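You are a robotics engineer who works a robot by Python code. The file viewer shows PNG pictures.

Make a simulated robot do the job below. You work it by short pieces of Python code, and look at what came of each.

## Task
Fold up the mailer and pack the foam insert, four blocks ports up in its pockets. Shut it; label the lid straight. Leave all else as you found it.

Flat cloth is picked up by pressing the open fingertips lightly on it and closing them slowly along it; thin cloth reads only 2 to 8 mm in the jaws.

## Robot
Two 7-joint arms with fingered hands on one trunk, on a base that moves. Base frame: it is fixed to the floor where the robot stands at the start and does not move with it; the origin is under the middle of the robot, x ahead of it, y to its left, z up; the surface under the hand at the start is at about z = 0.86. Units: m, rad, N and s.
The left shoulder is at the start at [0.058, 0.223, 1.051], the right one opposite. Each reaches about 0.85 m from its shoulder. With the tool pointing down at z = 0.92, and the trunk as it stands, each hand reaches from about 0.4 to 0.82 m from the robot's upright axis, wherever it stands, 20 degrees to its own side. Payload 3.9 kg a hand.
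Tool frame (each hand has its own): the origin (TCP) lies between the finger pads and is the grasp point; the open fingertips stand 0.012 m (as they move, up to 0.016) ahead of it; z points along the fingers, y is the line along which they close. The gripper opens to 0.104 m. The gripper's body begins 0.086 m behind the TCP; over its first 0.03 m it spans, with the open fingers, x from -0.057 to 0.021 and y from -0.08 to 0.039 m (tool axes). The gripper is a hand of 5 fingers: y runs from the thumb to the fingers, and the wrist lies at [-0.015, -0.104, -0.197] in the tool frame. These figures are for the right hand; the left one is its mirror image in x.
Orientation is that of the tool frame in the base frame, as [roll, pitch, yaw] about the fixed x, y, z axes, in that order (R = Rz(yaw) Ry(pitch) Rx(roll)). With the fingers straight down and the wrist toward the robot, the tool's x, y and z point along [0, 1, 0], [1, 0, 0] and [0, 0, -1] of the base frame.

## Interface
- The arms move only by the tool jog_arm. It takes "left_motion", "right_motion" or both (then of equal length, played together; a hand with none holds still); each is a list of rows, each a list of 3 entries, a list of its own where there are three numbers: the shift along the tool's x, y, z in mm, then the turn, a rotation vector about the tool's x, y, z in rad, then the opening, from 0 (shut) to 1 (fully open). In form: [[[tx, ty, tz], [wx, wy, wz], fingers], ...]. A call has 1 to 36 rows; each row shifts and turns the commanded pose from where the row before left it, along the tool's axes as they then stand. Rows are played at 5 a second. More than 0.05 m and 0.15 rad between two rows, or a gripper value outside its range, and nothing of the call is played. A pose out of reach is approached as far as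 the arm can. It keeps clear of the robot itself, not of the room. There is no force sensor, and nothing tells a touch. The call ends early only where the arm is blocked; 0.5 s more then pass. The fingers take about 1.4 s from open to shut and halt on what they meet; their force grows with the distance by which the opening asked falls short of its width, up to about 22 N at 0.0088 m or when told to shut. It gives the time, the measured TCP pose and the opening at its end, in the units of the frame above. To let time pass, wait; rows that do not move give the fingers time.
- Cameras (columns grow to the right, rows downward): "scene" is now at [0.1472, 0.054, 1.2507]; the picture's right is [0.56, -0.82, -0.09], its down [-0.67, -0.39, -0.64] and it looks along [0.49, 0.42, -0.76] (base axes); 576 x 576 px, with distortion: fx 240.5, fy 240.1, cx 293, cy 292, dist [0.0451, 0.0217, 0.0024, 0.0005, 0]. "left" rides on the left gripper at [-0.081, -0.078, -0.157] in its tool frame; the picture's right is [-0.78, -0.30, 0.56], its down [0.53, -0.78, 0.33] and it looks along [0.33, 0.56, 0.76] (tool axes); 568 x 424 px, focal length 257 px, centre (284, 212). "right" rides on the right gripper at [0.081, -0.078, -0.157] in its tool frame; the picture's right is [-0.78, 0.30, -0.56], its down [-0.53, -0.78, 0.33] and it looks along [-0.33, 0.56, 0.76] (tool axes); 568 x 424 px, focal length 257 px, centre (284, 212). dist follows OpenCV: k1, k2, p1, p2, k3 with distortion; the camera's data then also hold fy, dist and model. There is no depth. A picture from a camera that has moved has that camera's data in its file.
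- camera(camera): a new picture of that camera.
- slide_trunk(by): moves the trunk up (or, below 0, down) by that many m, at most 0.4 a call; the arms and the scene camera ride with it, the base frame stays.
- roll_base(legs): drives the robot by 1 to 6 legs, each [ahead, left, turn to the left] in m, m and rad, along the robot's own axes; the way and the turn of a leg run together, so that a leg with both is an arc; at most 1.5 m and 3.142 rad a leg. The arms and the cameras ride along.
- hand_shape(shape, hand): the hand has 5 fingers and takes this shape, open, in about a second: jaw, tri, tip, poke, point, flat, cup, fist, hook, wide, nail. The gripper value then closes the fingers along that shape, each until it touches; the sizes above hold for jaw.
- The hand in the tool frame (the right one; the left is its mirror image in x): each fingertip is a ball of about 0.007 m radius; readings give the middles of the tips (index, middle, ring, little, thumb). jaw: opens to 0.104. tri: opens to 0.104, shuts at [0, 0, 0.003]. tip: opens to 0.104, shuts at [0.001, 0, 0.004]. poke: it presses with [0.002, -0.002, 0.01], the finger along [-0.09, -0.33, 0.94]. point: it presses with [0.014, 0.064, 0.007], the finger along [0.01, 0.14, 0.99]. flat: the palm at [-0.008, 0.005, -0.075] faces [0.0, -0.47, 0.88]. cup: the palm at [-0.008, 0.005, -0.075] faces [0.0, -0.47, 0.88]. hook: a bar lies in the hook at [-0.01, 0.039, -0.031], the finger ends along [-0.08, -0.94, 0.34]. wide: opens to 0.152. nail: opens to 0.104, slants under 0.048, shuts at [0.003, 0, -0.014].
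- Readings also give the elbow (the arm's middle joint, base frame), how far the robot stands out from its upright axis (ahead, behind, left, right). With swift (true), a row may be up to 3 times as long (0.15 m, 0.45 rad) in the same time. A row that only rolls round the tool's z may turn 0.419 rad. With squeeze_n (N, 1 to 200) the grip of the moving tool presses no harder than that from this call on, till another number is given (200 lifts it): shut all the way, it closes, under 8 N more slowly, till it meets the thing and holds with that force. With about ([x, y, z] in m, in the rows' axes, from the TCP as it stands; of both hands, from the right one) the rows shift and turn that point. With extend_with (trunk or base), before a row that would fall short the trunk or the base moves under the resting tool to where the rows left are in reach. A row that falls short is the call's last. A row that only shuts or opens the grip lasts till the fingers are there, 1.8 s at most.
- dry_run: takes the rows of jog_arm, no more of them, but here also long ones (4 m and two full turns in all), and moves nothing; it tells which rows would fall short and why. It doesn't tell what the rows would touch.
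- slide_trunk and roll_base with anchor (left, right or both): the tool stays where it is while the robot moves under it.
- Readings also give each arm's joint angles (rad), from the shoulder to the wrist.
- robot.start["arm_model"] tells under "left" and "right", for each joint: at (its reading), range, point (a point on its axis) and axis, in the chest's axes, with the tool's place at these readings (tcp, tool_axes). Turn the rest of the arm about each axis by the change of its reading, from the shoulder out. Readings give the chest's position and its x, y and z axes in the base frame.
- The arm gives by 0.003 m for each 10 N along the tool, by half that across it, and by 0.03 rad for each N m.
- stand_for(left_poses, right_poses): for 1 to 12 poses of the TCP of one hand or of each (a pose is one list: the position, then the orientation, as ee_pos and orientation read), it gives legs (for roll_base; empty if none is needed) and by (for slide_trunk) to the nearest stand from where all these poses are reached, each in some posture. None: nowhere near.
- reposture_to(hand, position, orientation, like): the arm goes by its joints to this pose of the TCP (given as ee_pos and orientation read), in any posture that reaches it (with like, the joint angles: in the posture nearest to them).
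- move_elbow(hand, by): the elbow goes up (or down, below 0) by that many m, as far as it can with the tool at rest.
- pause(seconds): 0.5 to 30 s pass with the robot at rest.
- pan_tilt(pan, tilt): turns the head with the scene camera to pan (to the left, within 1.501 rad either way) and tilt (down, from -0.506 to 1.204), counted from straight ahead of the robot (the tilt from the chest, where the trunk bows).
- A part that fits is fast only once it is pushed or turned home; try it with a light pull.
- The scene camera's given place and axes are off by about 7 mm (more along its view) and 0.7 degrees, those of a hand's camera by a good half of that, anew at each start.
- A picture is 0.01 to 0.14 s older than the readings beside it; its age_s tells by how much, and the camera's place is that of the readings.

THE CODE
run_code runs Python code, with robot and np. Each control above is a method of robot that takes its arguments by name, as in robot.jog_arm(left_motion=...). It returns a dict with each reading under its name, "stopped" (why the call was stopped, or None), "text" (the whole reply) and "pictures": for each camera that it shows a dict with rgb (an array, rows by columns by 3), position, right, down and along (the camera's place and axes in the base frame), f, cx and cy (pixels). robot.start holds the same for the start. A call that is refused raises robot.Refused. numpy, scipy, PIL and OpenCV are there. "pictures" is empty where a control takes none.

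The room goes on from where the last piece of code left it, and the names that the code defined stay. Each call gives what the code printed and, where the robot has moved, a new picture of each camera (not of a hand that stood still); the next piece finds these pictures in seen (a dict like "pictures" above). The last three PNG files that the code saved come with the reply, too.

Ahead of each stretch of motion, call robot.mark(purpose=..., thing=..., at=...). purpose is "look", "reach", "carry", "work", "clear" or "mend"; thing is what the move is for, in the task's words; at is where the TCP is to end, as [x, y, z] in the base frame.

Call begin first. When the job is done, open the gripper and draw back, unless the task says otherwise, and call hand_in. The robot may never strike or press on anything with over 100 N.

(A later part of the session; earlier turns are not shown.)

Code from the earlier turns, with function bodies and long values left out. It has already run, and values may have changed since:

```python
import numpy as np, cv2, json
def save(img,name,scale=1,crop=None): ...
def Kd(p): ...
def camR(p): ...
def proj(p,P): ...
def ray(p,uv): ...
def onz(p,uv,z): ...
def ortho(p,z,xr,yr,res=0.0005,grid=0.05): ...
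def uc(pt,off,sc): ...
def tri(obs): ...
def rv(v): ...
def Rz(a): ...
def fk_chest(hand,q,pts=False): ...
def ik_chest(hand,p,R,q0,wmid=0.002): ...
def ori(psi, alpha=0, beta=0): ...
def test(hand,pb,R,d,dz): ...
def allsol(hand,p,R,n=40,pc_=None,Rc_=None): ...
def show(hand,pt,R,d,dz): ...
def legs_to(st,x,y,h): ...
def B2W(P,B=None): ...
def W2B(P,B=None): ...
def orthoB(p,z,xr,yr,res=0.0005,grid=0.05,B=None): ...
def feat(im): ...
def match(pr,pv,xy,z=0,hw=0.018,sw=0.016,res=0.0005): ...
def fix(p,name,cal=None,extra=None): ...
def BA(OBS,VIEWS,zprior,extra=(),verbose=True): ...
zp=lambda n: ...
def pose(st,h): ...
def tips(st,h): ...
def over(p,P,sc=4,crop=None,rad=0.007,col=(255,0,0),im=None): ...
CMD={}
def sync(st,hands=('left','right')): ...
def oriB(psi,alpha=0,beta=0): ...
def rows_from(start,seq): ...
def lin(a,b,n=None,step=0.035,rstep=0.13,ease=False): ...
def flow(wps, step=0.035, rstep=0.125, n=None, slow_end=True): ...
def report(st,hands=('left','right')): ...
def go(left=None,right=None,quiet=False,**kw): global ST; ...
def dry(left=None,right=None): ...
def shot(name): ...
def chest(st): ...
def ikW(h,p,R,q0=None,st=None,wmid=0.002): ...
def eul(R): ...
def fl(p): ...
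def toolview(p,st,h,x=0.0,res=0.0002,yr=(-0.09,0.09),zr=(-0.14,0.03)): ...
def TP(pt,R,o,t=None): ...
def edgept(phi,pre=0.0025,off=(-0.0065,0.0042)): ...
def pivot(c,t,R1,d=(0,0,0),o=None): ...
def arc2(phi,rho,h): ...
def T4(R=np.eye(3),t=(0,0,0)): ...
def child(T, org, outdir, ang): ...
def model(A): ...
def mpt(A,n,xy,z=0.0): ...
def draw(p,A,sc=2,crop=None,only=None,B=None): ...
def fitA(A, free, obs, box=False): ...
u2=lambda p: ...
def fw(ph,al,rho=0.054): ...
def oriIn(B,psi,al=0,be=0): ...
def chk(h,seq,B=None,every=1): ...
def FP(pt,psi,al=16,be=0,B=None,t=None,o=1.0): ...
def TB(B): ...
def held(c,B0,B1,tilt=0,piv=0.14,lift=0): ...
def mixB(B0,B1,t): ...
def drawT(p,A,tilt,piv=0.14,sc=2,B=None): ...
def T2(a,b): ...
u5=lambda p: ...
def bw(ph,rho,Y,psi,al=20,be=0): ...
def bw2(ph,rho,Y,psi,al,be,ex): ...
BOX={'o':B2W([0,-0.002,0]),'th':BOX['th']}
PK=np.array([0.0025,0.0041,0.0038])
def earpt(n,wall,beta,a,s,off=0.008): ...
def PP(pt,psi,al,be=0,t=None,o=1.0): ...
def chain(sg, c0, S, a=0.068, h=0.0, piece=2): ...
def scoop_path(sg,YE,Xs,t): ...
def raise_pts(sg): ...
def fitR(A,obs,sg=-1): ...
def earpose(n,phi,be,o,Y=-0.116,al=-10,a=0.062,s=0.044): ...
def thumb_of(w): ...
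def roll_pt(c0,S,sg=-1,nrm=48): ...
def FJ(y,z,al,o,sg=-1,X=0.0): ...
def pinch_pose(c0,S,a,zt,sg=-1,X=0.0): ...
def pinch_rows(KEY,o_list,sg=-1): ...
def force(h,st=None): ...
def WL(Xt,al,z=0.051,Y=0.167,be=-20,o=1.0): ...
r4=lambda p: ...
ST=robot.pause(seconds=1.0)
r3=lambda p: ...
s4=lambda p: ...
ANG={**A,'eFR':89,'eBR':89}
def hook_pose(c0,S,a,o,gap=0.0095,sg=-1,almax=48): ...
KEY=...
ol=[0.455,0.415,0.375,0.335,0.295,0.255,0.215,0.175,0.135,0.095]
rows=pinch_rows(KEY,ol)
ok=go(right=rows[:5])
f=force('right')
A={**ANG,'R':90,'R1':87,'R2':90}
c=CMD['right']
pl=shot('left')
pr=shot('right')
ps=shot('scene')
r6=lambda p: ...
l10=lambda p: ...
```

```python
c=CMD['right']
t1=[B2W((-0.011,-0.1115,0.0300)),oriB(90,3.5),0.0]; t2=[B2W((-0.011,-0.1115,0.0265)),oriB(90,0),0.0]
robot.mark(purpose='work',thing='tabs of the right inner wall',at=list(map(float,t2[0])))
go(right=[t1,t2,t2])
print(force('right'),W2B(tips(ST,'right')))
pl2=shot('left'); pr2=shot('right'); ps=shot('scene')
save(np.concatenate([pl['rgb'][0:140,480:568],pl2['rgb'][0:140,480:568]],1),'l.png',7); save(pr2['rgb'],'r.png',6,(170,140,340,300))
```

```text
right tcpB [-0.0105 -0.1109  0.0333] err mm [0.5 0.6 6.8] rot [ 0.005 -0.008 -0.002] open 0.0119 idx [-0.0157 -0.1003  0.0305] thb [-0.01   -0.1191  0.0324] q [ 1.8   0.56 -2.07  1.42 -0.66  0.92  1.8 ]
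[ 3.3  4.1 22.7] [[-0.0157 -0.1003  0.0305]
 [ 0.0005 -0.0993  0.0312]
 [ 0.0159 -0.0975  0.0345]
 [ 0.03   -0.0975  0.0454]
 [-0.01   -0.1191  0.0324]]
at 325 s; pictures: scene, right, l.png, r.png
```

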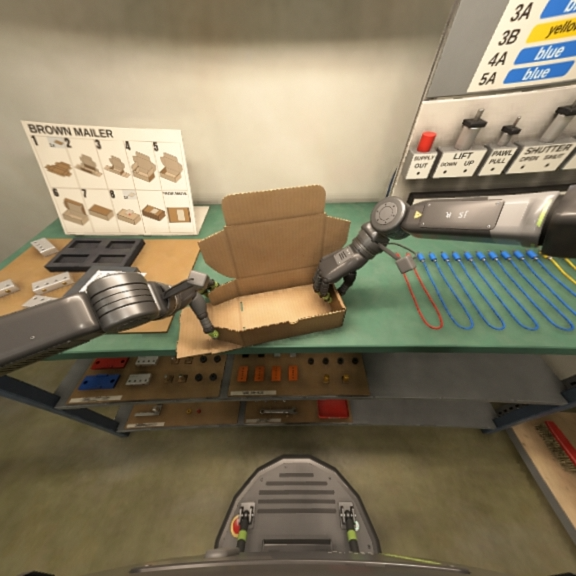

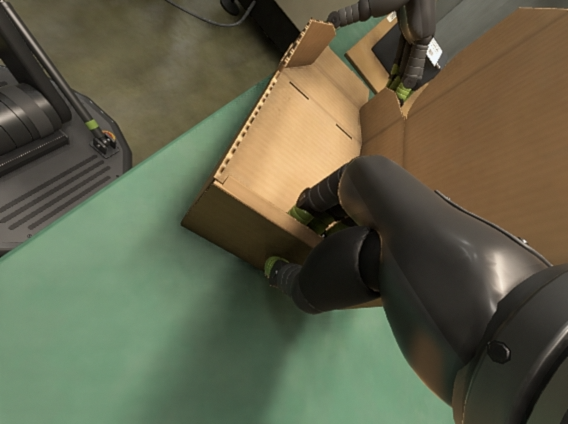

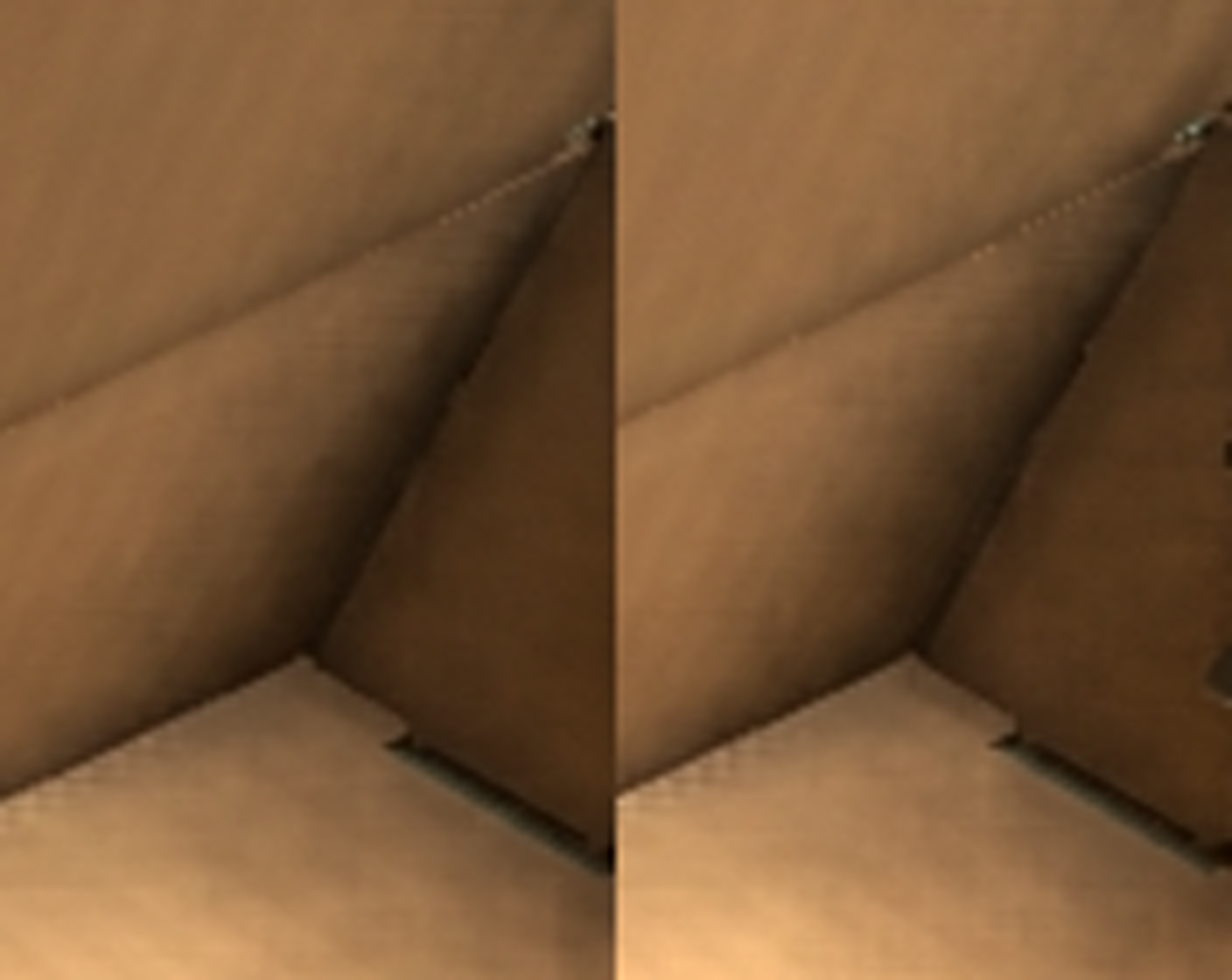

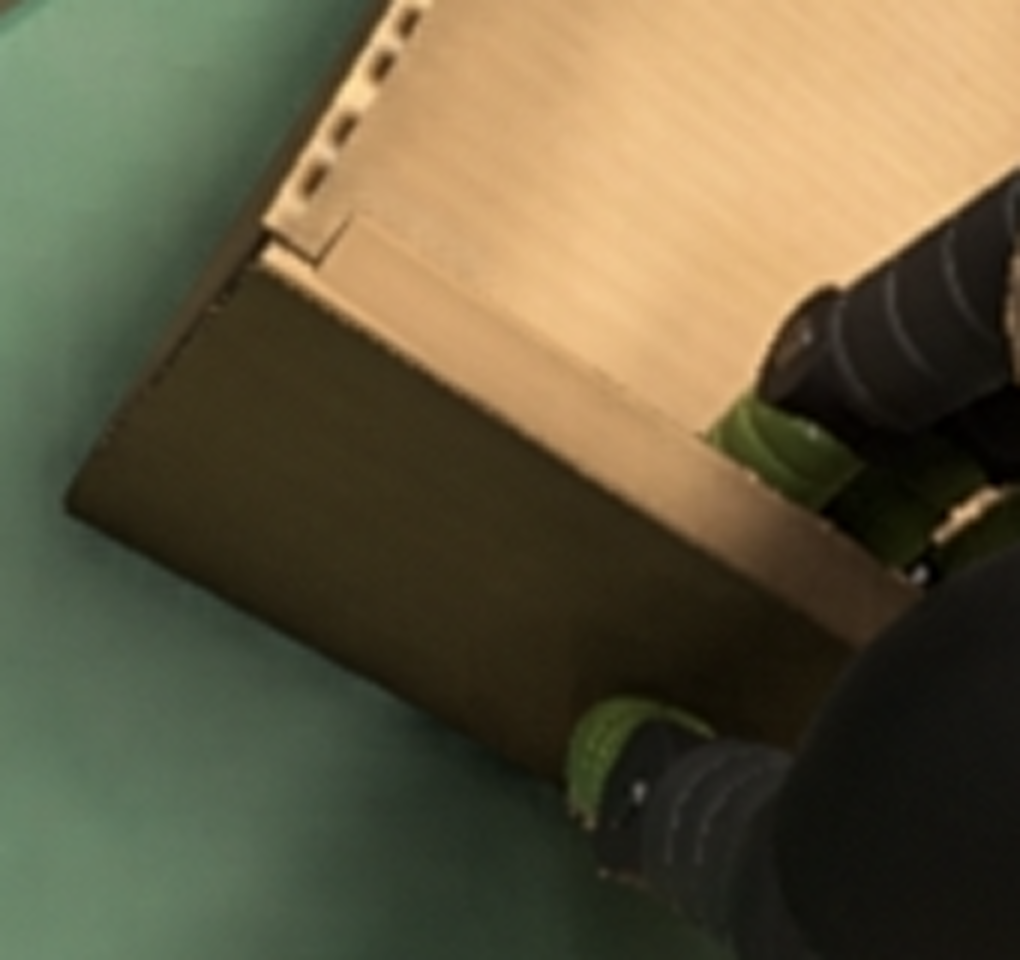

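```python
t3=[B2W((-0.011,-0.111,0.033)),oriB(90,1),0.0]
robot.mark(purpose='clear',thing='right inner wall of the mailer',at=list(map(float,t3[0])))
go(right=[t3,t3[:2]+[0.3]])
ST=robot.pause(seconds=1.0)
pl3=shot('left'); pr3=shot('right'); ps=shot('scene')
save(np.concatenate([pl2['rgb'][0:140,480:568],pl3['rgb'][0:140,480:568]],1),'l.png',7); save(pr3['rgb'],'r.png',6,(170,140,340,300))
save(ps['rgb'],'s.png',9,(280,240,380,345))
```

```text
right tcpB [-0.0103 -0.1113  0.0314] err mm [ 0.7 -0.3 -1.6] rot [-0.002  0.    -0.001] open 0.0317 idx [-0.017  -0.0886  0.0294] thb [-0.0101 -0.1347  0.0279] q [ 1.8   0.56 -2.07  1.42 -0.65  0.93  1.79]
at 329 s; pictures: scene, right, l.png, r.png, s.png
```

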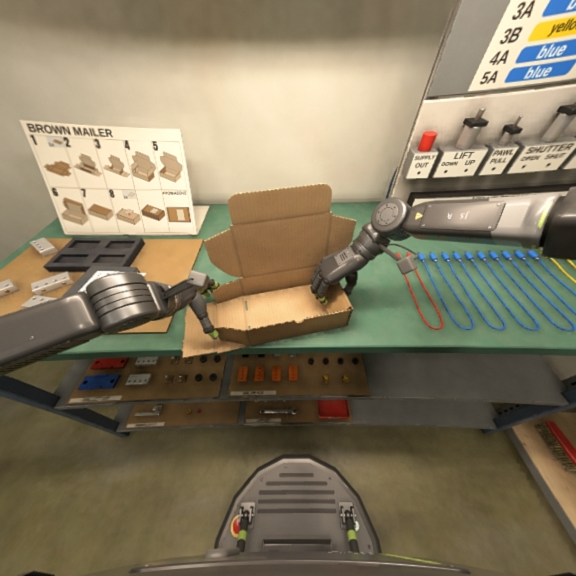

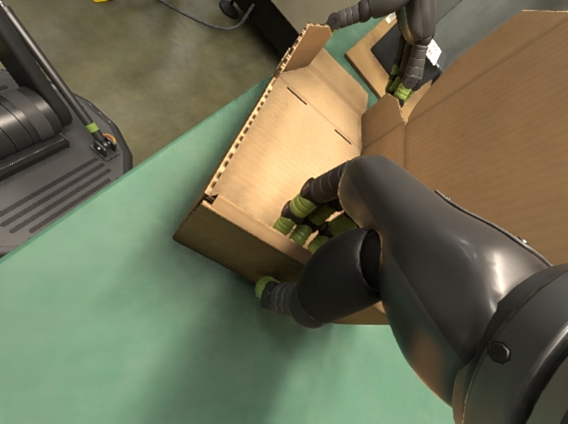

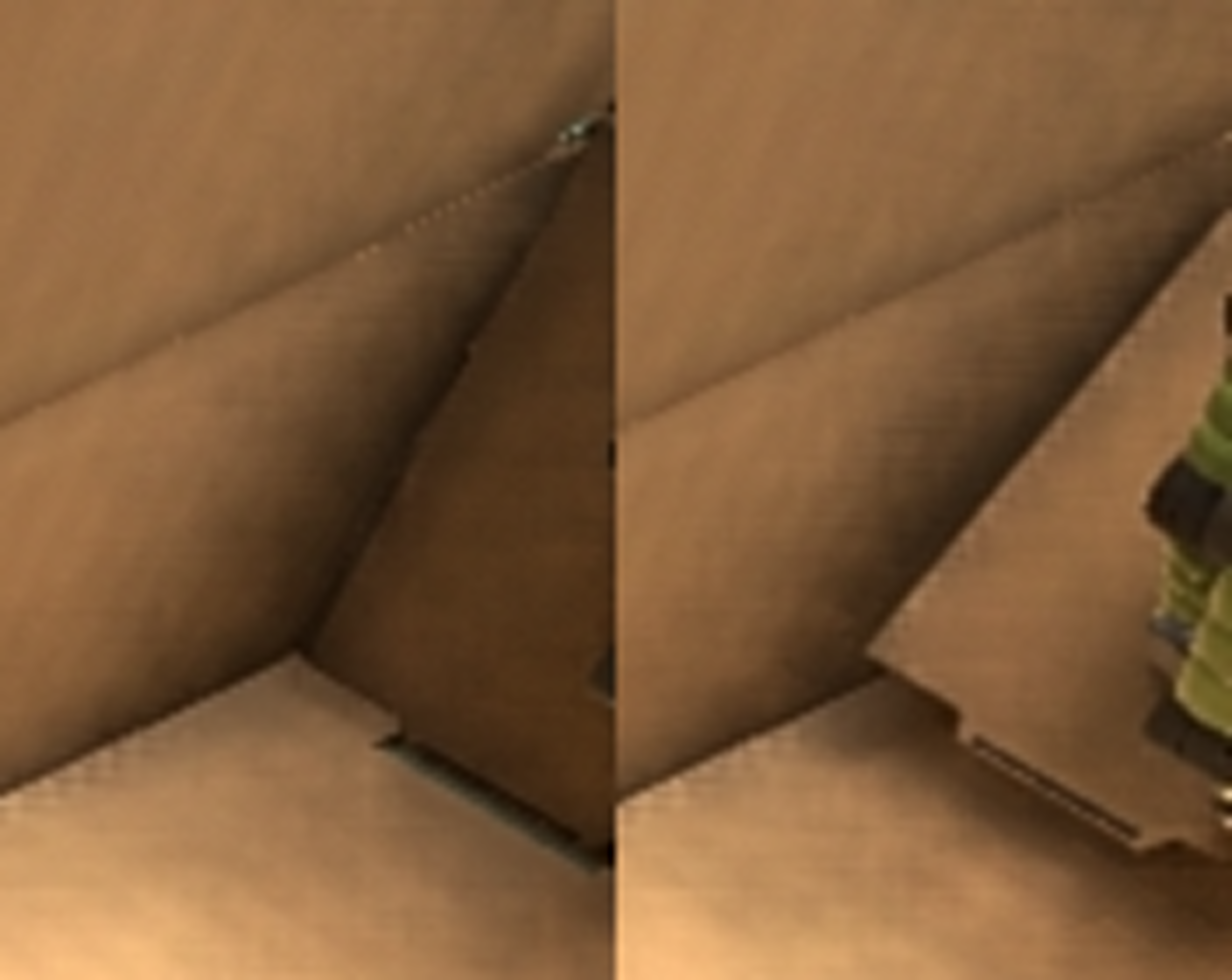

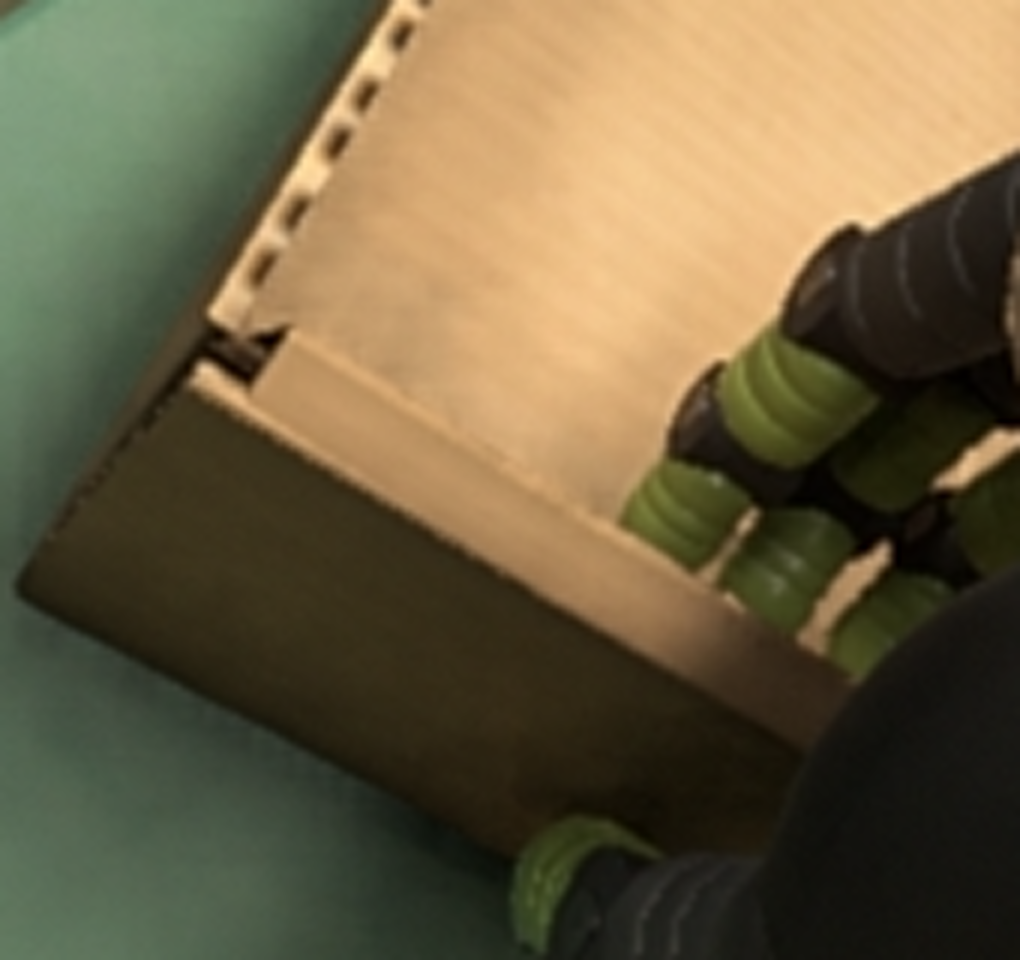

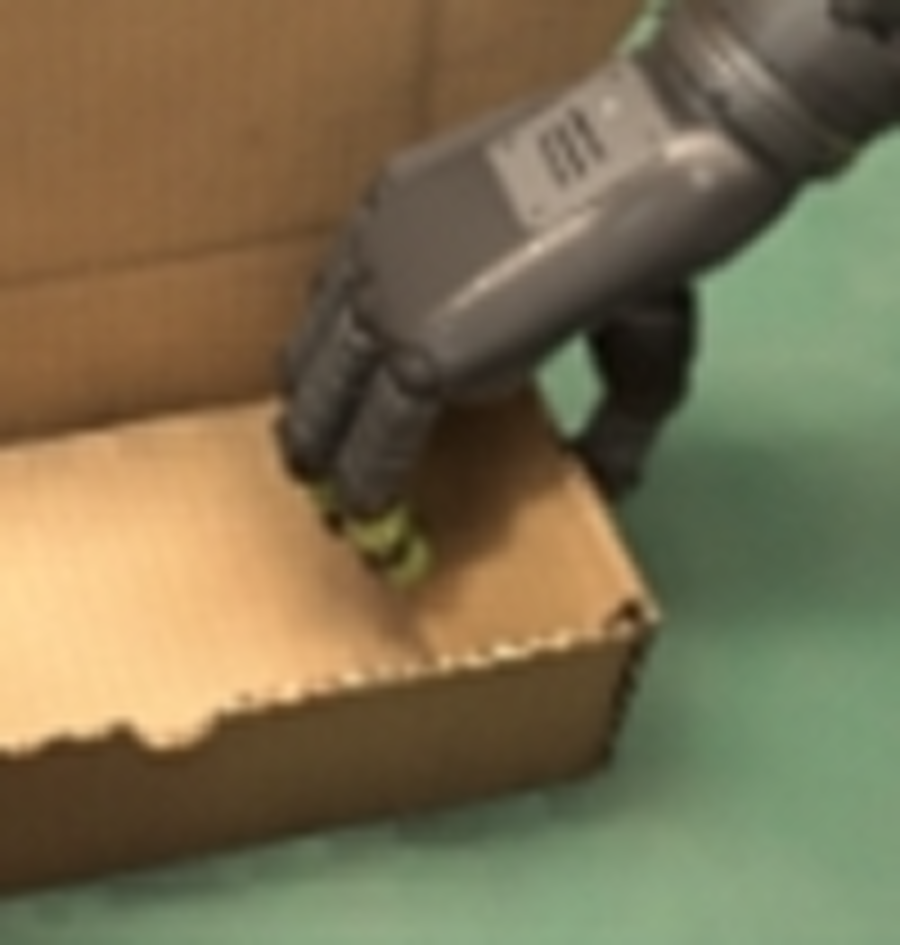

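```python
def PZ(y,z,al,o,X=-0.011,sg=-1): return [B2W((X,y,z)),oriB(-90*sg,al),o]
seq=[PZ(-0.112,0.035,8,0.3),PZ(-0.112,0.037,15,0.3),PZ(-0.112,0.038,20,0.3),
     PZ(-0.112,0.037,18,0.24),PZ(-0.112,0.0355,16,0.18),PZ(-0.1115,0.034,13,0.12),PZ(-0.111,0.032,10,0.05),PZ(-0.111,0.031,8,0.0),PZ(-0.111,0.031,8,0.0),
     PZ(-0.111,0.029,3,0.0),PZ(-0.111,0.027,-2,0.0),PZ(-0.111,0.025,-7,0.0),PZ(-0.111,0.024,-12,0.0),PZ(-0.111,0.024,-12,0.0)]
robot.mark(purpose='mend',thing='tabs of the right inner wall',at=list(map(float,seq[-1][0])))
go(right=seq)
print(force('right'),W2B(tips(ST,'right')))
pl4=shot('left'); pr4=shot('right'); ps=shot('scene')
save(np.concatenate([pl2['rgb'][0:140,480:568],pl4['rgb'][0:140,480:568]],1),'l.png',7); save(pr4['rgb'],'r.png',6,(170,140,340,320))
```

```text
right tcpB [-0.0113 -0.1109  0.0272] err mm [-0.3  0.1  3.2] rot [ 0.004 -0.004  0.005] open 0.0115 idx [-0.0178 -0.1036  0.0241] thb [-0.0128 -0.1206  0.0275] q [ 1.91  0.44 -2.2   1.45 -0.77  0.89  1.96]
[-1.9 -1.3 11. ] [[-0.0178 -0.1036  0.0241]
 [ 0.0001 -0.102   0.0232]
 [ 0.0151 -0.0997  0.026 ]
 [ 0.0308 -0.0962  0.0377]
 [-0.0128 -0.1206  0.0275]]
at 332 s; pictures: scene, right, l.png, r.png
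```

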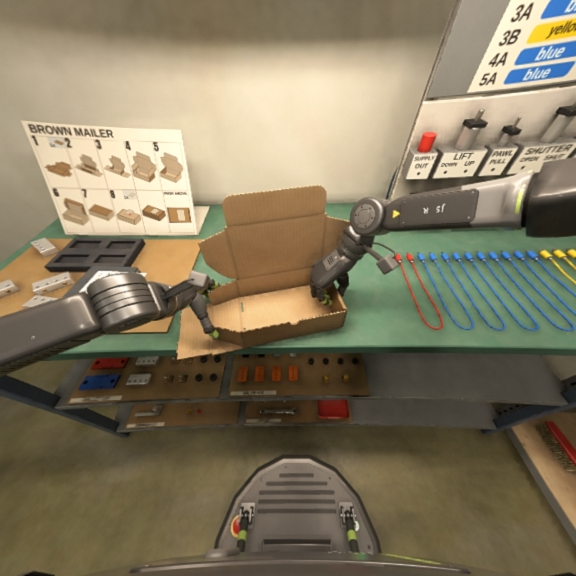

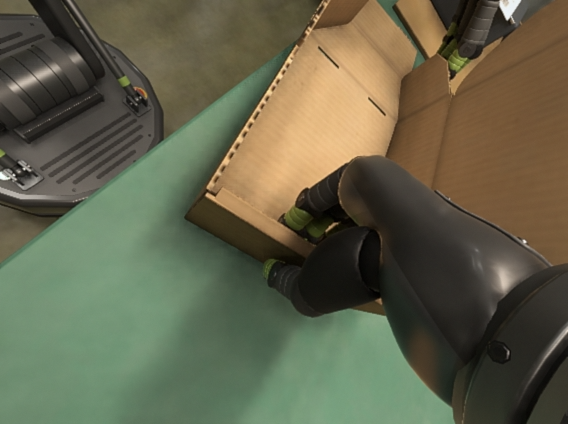

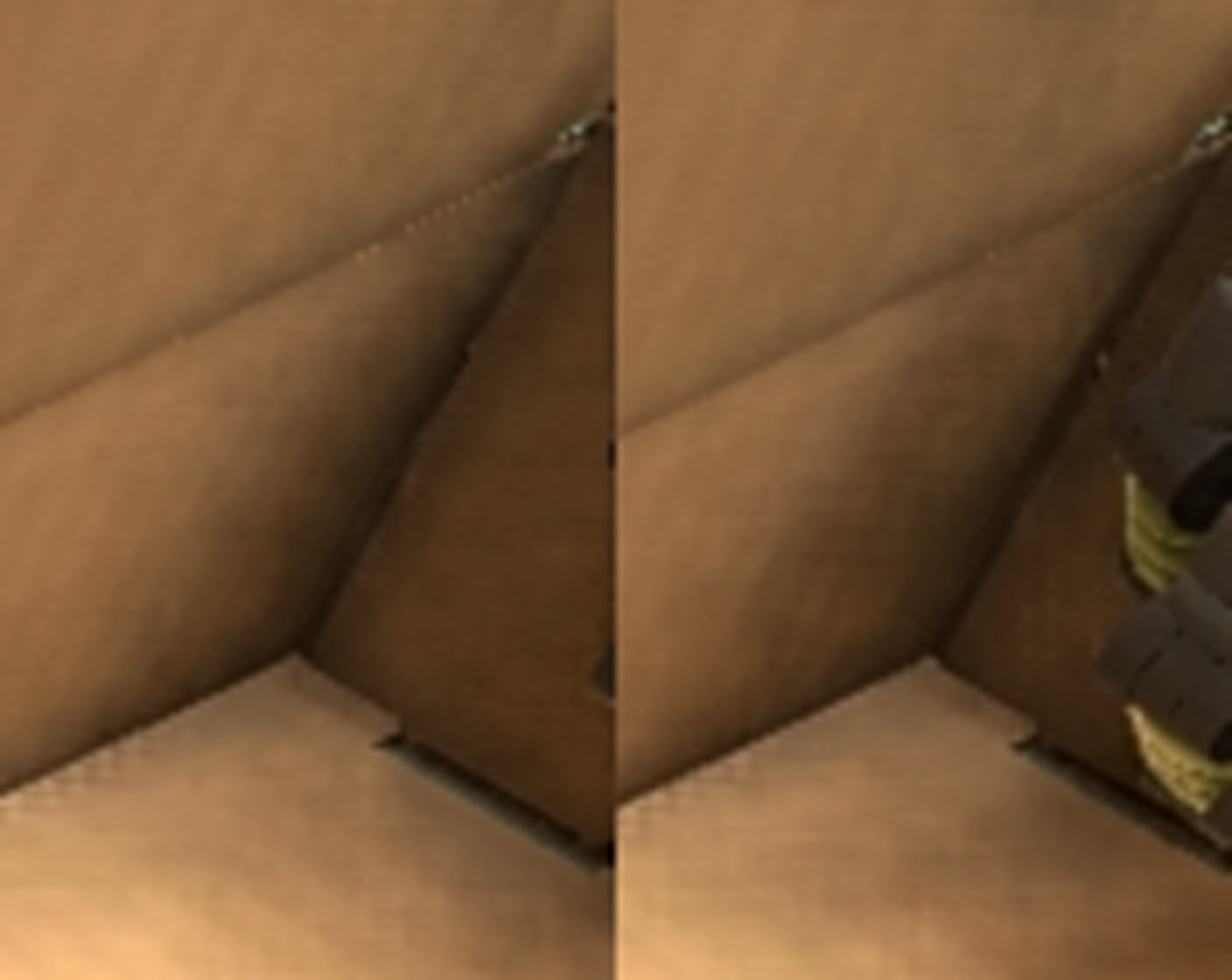

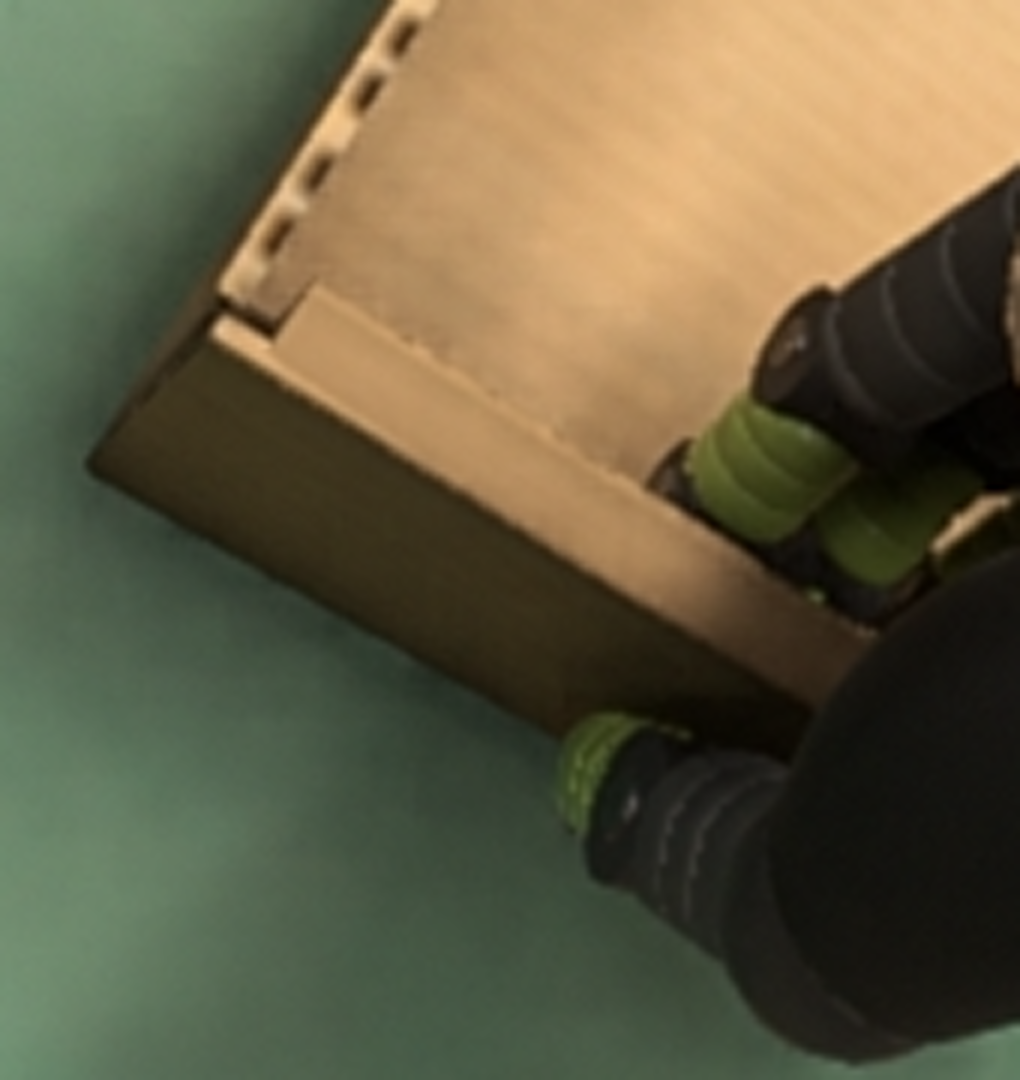

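```python
save(pl4['rgb'],'l.png',2)
save(np.clip((pl4['rgb'][80:135,510:568].astype(float)/255)**0.6*255,0,255).astype(np.uint8),'l2.png',16)
def dirYZ(p,uv):
    o,d=ray(p,uv) if isinstance(ray(p,uv),tuple) else (p['position'],ray(p,uv))
    o=W2B(np.array(o)); d=np.array(d).ravel()@Rz(BOX['th']); return o[1:],d[1:]/np.linalg.norm(d[1:])
for nm,p,off,a,b in[('pr',pr,(170,140),(332,228),(370,172)),('pr2',pr2,(170,140),(316,265),(352,217)),('pr3',pr3,(170,140),(247,392),(290,332)),('pr4',pr4,(170,140),(272,346),(316,285))]:
    o,d1=dirYZ(p,uc(a,off,6)); _,d2=dirYZ(p,uc(b,off,6))
    s=(0.074-o[1])/d1[1]; ang=np.arccos(d1@d2)
    print(nm,'view',np.degrees(np.arctan2(d1[0],-d1[1])).round(1),'c1 Y',(o+s*d1).round(4),'app width',(ang*s*1000).round(2))
```

```text
pr view 42.7 c1 Y [-0.117  0.074] app width 5.94
pr2 view 33.8 c1 Y [-0.1136  0.074 ] app width 5.14
pr3 view 29.2 c1 Y [-0.1295  0.074 ] app width 5.9
pr4 view 18.4 c1 Y [-0.1149  0.074 ] app width 6.0
at 332 s; pictures: l.png, l2.png
```

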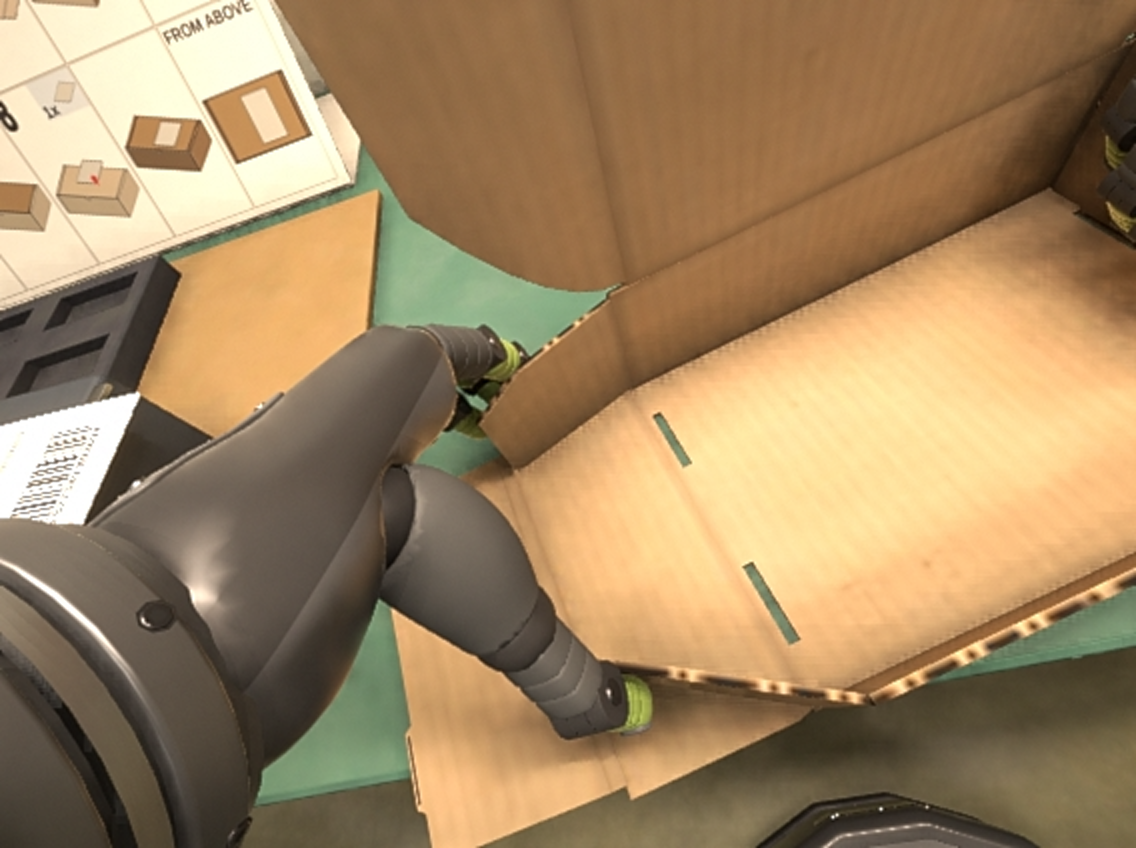

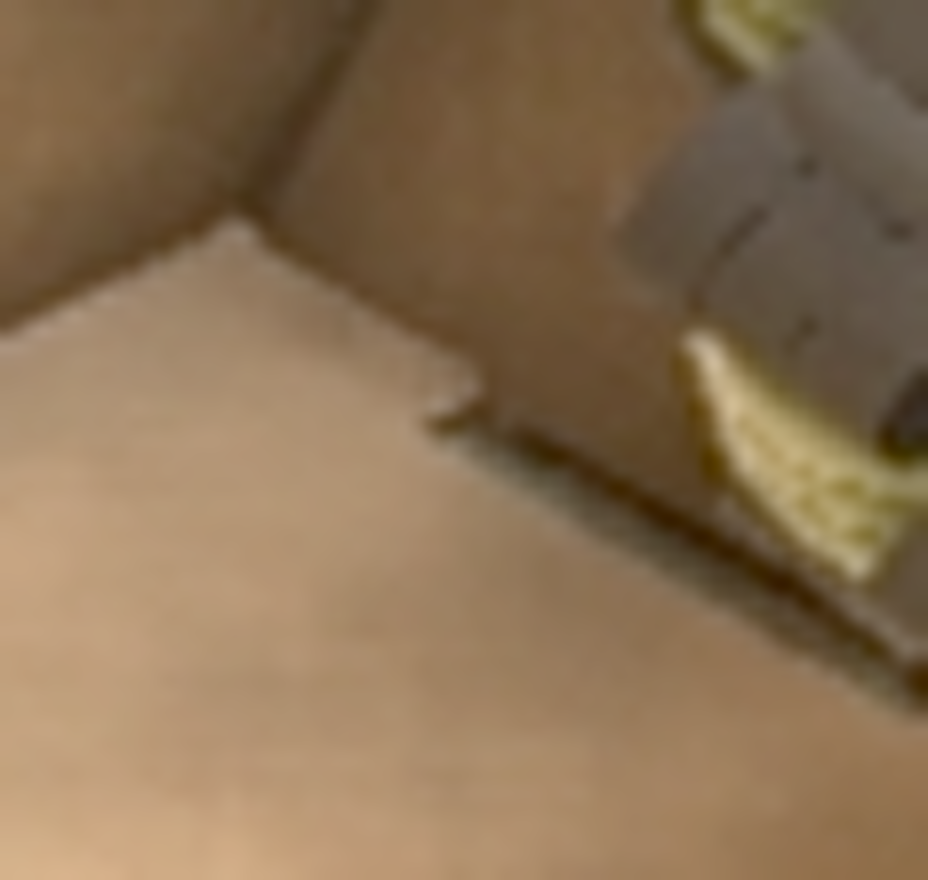

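```python
def spheres(shape,h):
    S=[]
    def seg(a,b,r0,r1,n=4):
        for t in np.linspace(0,1,n): S.append((*(np.array(a)*(1-t)+np.array(b)*t),r0*(1-t)+r1*t))
    mcp=[(0.013,0.028,-0.068),(-0.006,0.030,-0.069),(-0.026,0.025,-0.071),(-0.045,0.018,-0.075)]
    if shape=='pinch':
        tp=[(0.006,0.011,0.003),(-0.011,0.013,0.003),(-0.027,0.013,-0.001),(-0.043,0.016,-0.013)]
        for m,t in zip(mcp,tp): pip=(np.array(m)+t)/2+[0,0.012,0.002]; seg(m,pip,0.011,0.0095); seg(pip,t,0.0095,0.008)
        seg((0,-0.008,0.002),(0,-0.028,-0.035),0.008,0.012); seg((0,-0.026,-0.05),(0,-0.025,-0.075),0.018,0.018,2)
    else:
        tp=[(0.002,0.003,0.003),(-0.01,-0.004,-0.047),(-0.025,-0.007,-0.055),(-0.037,-0.009,-0.062)]
        seg(mcp[0],(0.008,0.024,-0.028),0.011,0.0095); seg((0.008,0.024,-0.028),tp[0],0.0095,0.008)
        for m,t in zip(mcp[1:],tp[1:]): pip=np.array(m)+[0,-0.005,0.038]; seg(m,pip,0.011,0.0095); seg(pip,t,0.0095,0.008)
        seg((0.006,-0.003,-0.041),(0,-0.035,-0.05),0.008,0.012); seg((0,-0.03,-0.06),(0,-0.025,-0.075),0.018,0.018,2)
    for m in mcp: seg(m,(m[0]*0.55-0.008,-0.035,-0.125),0.013,0.02)
    seg((-0.015,-0.045,-0.135),(-0.015,-0.104,-0.197),0.033,0.045)
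    seg((0.02,-0.055,-0.145),(0.081,-0.083,-0.165),0.008,0.008); S.append((0.085,-0.085,-0.166,0.024))
    S=np.array(S)
    if h=='left': S[:,0]*=-1
    return S
def clear(w1,S1,w2,S2):
    a=S1[:,:3]@w1[1].T+w1[0]; b=S2[:,:3]@w2[1].T+w2[0]
    return (np.linalg.norm(a[:,None]-b[None],axis=2)-S1[:,3:4]-S2[None,:,3]).min()
PKL=PK*[-1,1,1]; fdir=np.array([0.09,-0.33,0.94])
SR=spheres('pinch','right'); SL=spheres('poke','left')
res=[]
for psi in range(-60,21,10):
  for al in (15,20,25,30,35,40):
    for be in (-25,-20,-15,-10,-5,0):
        w=PP((-0.064,-0.112,0.083),psi,al,be,t=PKL)
        d=w[1].T@np.array([0,0,-1.]); lat=np.degrees(np.arcsin(d[0]-0.09)); flx=np.degrees(np.arctan2(d[1],d[2])-np.arctan2(-0.33,0.94))
        res.append((clear(w,SL,CMD['right'],SR),clear(w,SL,PZ(-0.111,0.03,5,0),SR),psi,al,be,lat,flx))
res=np.array(res); ok=res[(abs(res[:,5])<13)&(abs(res[:,6])<18)]
print(ok[np.argsort(-ok[:,0])[:12]].round(3))
```

```text
[[  0.027   0.023  20.     35.    -15.      9.719 -15.656]
 [  0.026   0.023  10.     35.    -15.      9.719 -15.656]
 [  0.026   0.022  10.     35.    -10.      4.798 -15.656]
 [  0.026   0.022   0.     35.     -5.     -0.163 -15.656]
 [  0.026   0.022   0.     35.    -10.      4.798 -15.656]
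 [  0.025   0.022   0.     35.    -15.      9.719 -15.656]
 [  0.025   0.022   0.     35.      0.     -5.164 -15.656]
 [  0.024   0.022 -10.     35.      0.     -5.164 -15.656]
 [  0.024   0.02   20.     30.    -15.      9.719 -10.656]
 [  0.024   0.022 -10.     35.     -5.     -0.163 -15.656]
 [  0.023   0.022 -10.     35.    -10.      4.798 -15.656]
 [  0.023   0.022  10.     35.     -5.     -0.163 -15.656]]
at 332 s; pictures: none, as the robot has not moved
```

```python
cl=CMD['left']
rel=[cl[0],cl[1],1.0]; upL=[cl[0]+Rz(BOX['th'])@np.array([-0.012,0.012,0.07]),oriB(-5,8,-16),1.0]
s_rel=[rel]+flow([rel,[cl[0]+Rz(BOX['th'])@np.array([0,0.012,0.03]),cl[1],1.0],upL],n=4)
for psi,al,be in[(-15,33,-8),(-28,33,-8),(-40,33,-12)]:
    w=PP((-0.064,-0.111,0.083),psi,al,be,t=PKL)
    mid=PP((-0.055,0.03,0.125),psi,25,-10,t=PKL); ab=PP((-0.064,-0.10,0.105),psi,al,be,t=PKL)
    sq=flow([upL,mid,ab,w],step=0.035)
    print(psi,'clear',round(clear(w,SL,CMD['right'],SR),3),round(min(clear(q,SL,CMD['right'],SR) for q in sq),3))
    dry(left=s_rel+sq); chk('left',s_rel+sq,every=20)
```

```text
-15 clear 0.02 0.02
every row is in reach
left fingertips at the last pose, as now bent (base frame): [[0.508, -0.213, 0.982], [0.505, -0.197, 0.979], [0.499, -0.182, 0.974], [0.482, -0.167, 0.987], [0.397, -0.237, 0.91]]
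0 [ 1.    1.08 -1.13  2.22  0.72 -1.16  1.45] e0.0000 el [-0.37  0.5   0.2 ] wr [-0.21  0.24  0.22]
15 [ 0.53 -0.08 -1.09  2.01 -0.62 -1.57  0.98] e0.0000 el [-0.36  0.18  0.01] wr [-0.3  -0.06  0.19]
-28 clear 0.012 0.012
every row is in reach
left fingertips at the last pose, as now bent (base frame): [[0.509, -0.225, 0.982], [0.51, -0.208, 0.979], [0.507, -0.192, 0.974], [0.494, -0.174, 0.987], [0.396, -0.223, 0.91]]
0 [ 1.    1.08 -1.13  2.22  0.72 -1.16  1.45] e0.0000 el [-0.37  0.5   0.2 ] wr [-0.21  0.24  0.22]
15 [ 0.65  0.1  -1.11  2.1  -0.33 -1.44  1.01] e0.0000 el [-0.32  0.23  0.03] wr [-0.29 -0.02  0.19]
-40 clear 0.004 0.004
every row is in reach
left fingertips at the last pose, as now bent (base frame): [[0.508, -0.232, 0.982], [0.513, -0.216, 0.978], [0.513, -0.201, 0.972], [0.505, -0.179, 0.983], [0.397, -0.212, 0.91]]
0 [ 1.    1.08 -1.13  2.22  0.72 -1.16  1.45] e0.0000 el [-0.37  0.5   0.2 ] wr [-0.21  0.24  0.22]
15 [ 0.79  0.29 -1.16  2.13 -0.05 -1.21  1.11] e0.0000 el [-0.3   0.3   0.07] wr [-0.26  0.02  0.19]
at 332 s; pictures: scene
```

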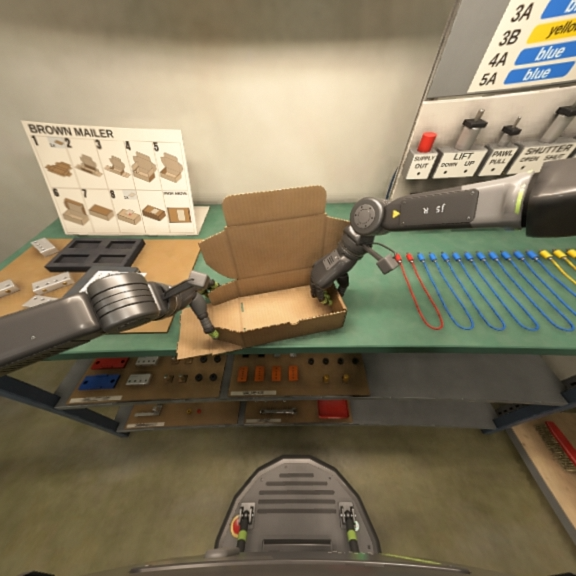

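```python
c2pt=W2B(onz(pr4,uc((316,285),(170,140),6),0.86+0.0775)); c2b=W2B(onz(pr4,uc((640,480),(170,140),6),0.86+0.0775)); print(c2pt,c2b)
psi,al,be=-18,33,-8
PRS=np.array([-0.063,-0.1105,0.0])
hovL=PP((PRS[0],PRS[1],0.094),psi,al,be,t=PKL)
robot.mark(purpose='reach',thing='top of the right inner wall',at=list(map(float,hovL[0])))
ok=go(left=s_rel)
ST=robot.hand_shape(shape='poke',hand='left'); CMD['left'][2]=1.0
sq=flow([CMD['left'],PP((-0.058,0.03,0.128),psi,25,-10,t=PKL),PP((-0.064,-0.095,0.112),psi,al,be,t=PKL),hovL],step=0.035)
go(left=sq); print(ST['left_fingertips'],W2B(tips(ST,'left'))[0],force('right'))
pl=shot('left'); pr=shot('right'); ps=shot('scene')
save(pr['rgb'],'r.png',4,(110,100,340,320)); save(pl['rgb'],'l.png',2)
```

```text
[[-0.0754 -0.1099  0.0775]] [[-0.0436 -0.1081  0.0775]]
left tcpB [-0.0085  0.1849  0.1093] err mm [-0.3  1.5  0.5] rot [-0.003 -0.001  0.003] open 0.1514 idx [0.0714 0.1797 0.1356] thb [-0.092   0.1928  0.1118] q [ 1.14  1.14 -1.1   2.39  0.74 -1.32  1.47]
left tcpB [-0.0683 -0.107   0.094 ] err mm [-0.8 -0.7 -0.6] rot [-0.002  0.002  0.002] open 0.0 idx [-0.0673 -0.1095  0.0921] thb [-0.0924 -0.1006  0.1275] q [ 1.21  0.11 -1.57  2.06 -0.06 -1.8   1.64]
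[[-0.0018, 0.0002, 0.0027], [0.0094, -0.0038, -0.0466], [0.0252, -0.0074, -0.055], [0.0378, -0.0089, -0.0615], [-0.006, -0.003, -0.0412]] [-0.0673 -0.1095  0.0921] [-4.  -3.8 10.6]
at 340 s; pictures: scene, left, r.png, l.png
```

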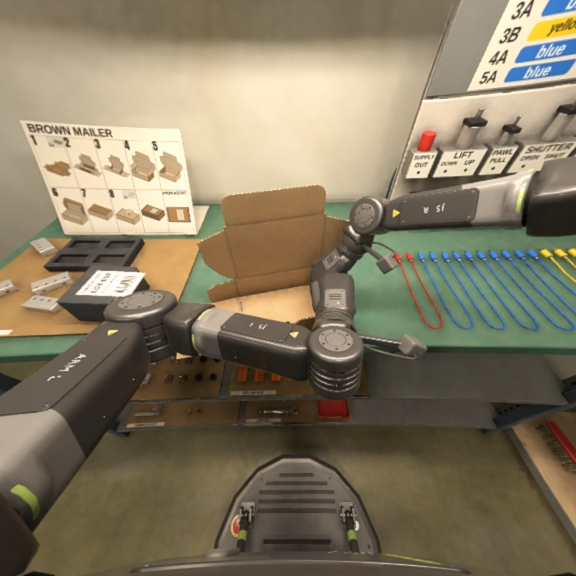

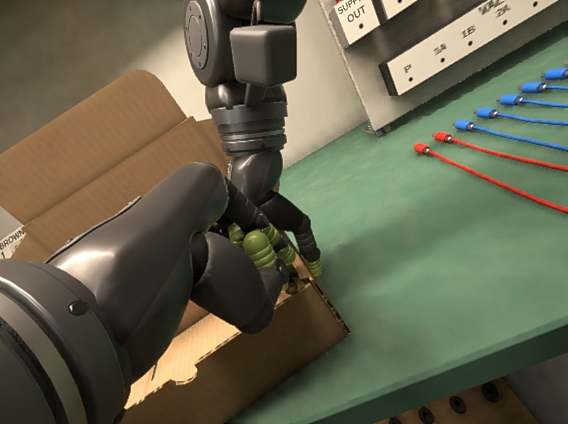

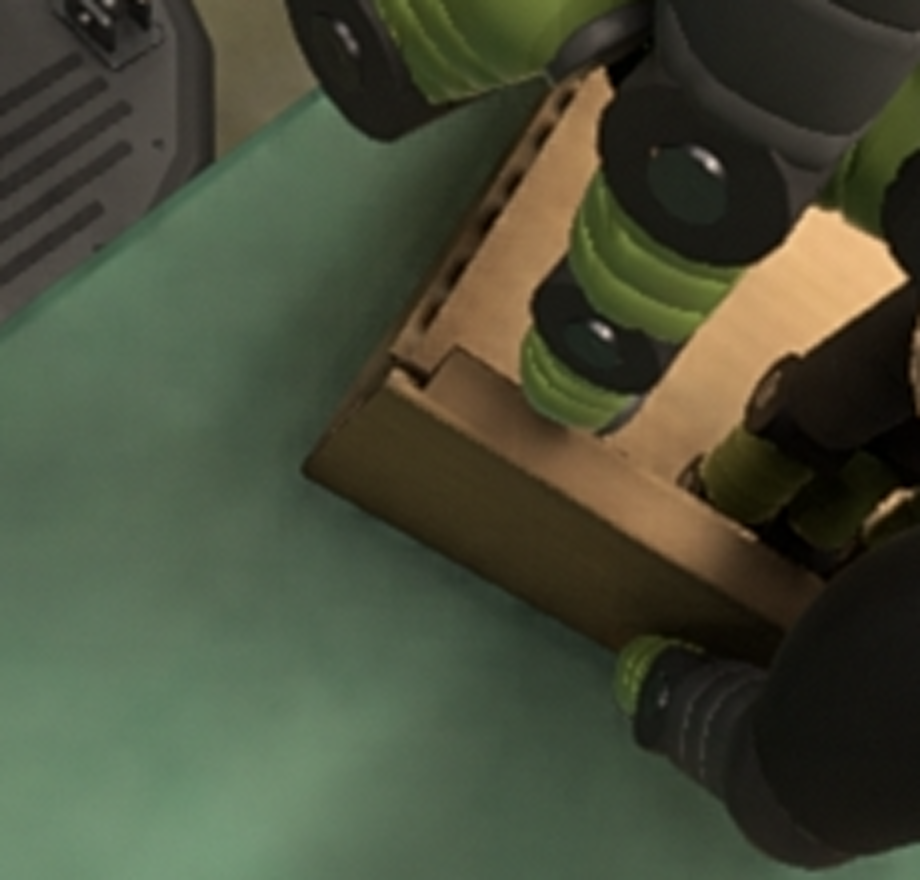

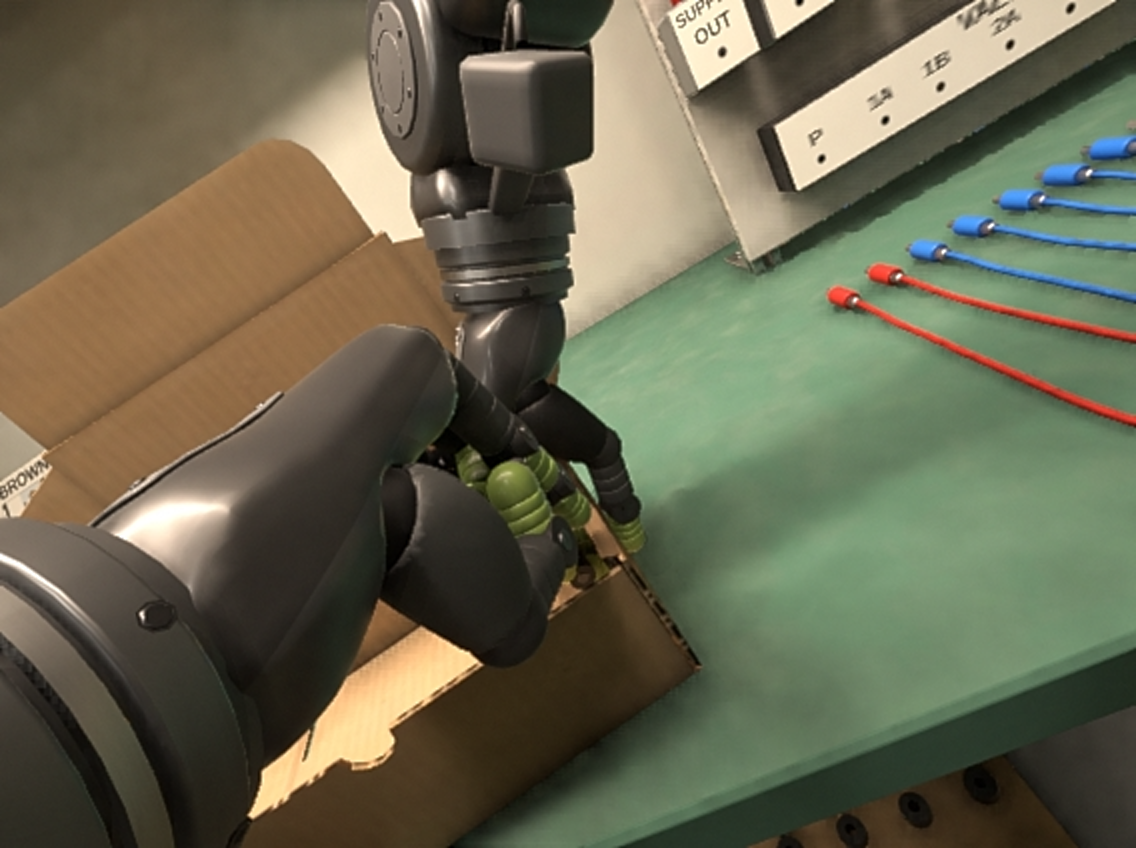

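```python
def markpts(p,pts,sc,crop):
    x0,y0,x1,y1=crop; im=cv2.resize(p['rgb'][y0:y1,x0:x1],None,fx=sc,fy=sc,interpolation=cv2.INTER_CUBIC)
    im=np.clip((im/255.)**0.7*255,0,255).astype(np.uint8)
    for P,r in pts:
        uv=(proj(p,B2W(P))[0]-[x0,y0]+0.5)*sc-0.5; d=np.linalg.norm(B2W(P)-p['position'])
        cv2.drawMarker(im,tuple(np.round(uv).astype(int)),(0,0,255),cv2.MARKER_CROSS,10,1)
        if r: cv2.circle(im,tuple(np.round(uv).astype(int)),int(r/d*p['f']*sc),(255,0,0),1)
    return im
t=W2B(tips(ST,'left'))[0]
pts=[(t,0.007),((t[0],t[1],0.078),0),((-0.0754,-0.1099,0.0775),0),((-0.0754,-0.1149,0.074),0)]
save(markpts(pr,pts,8,(190,150,300,240)),'r.png',1); save(markpts(pl,pts,14,(265,235,335,305)),'l.png',1)
```

```text
at 340 s; pictures: r.png, l.png
```

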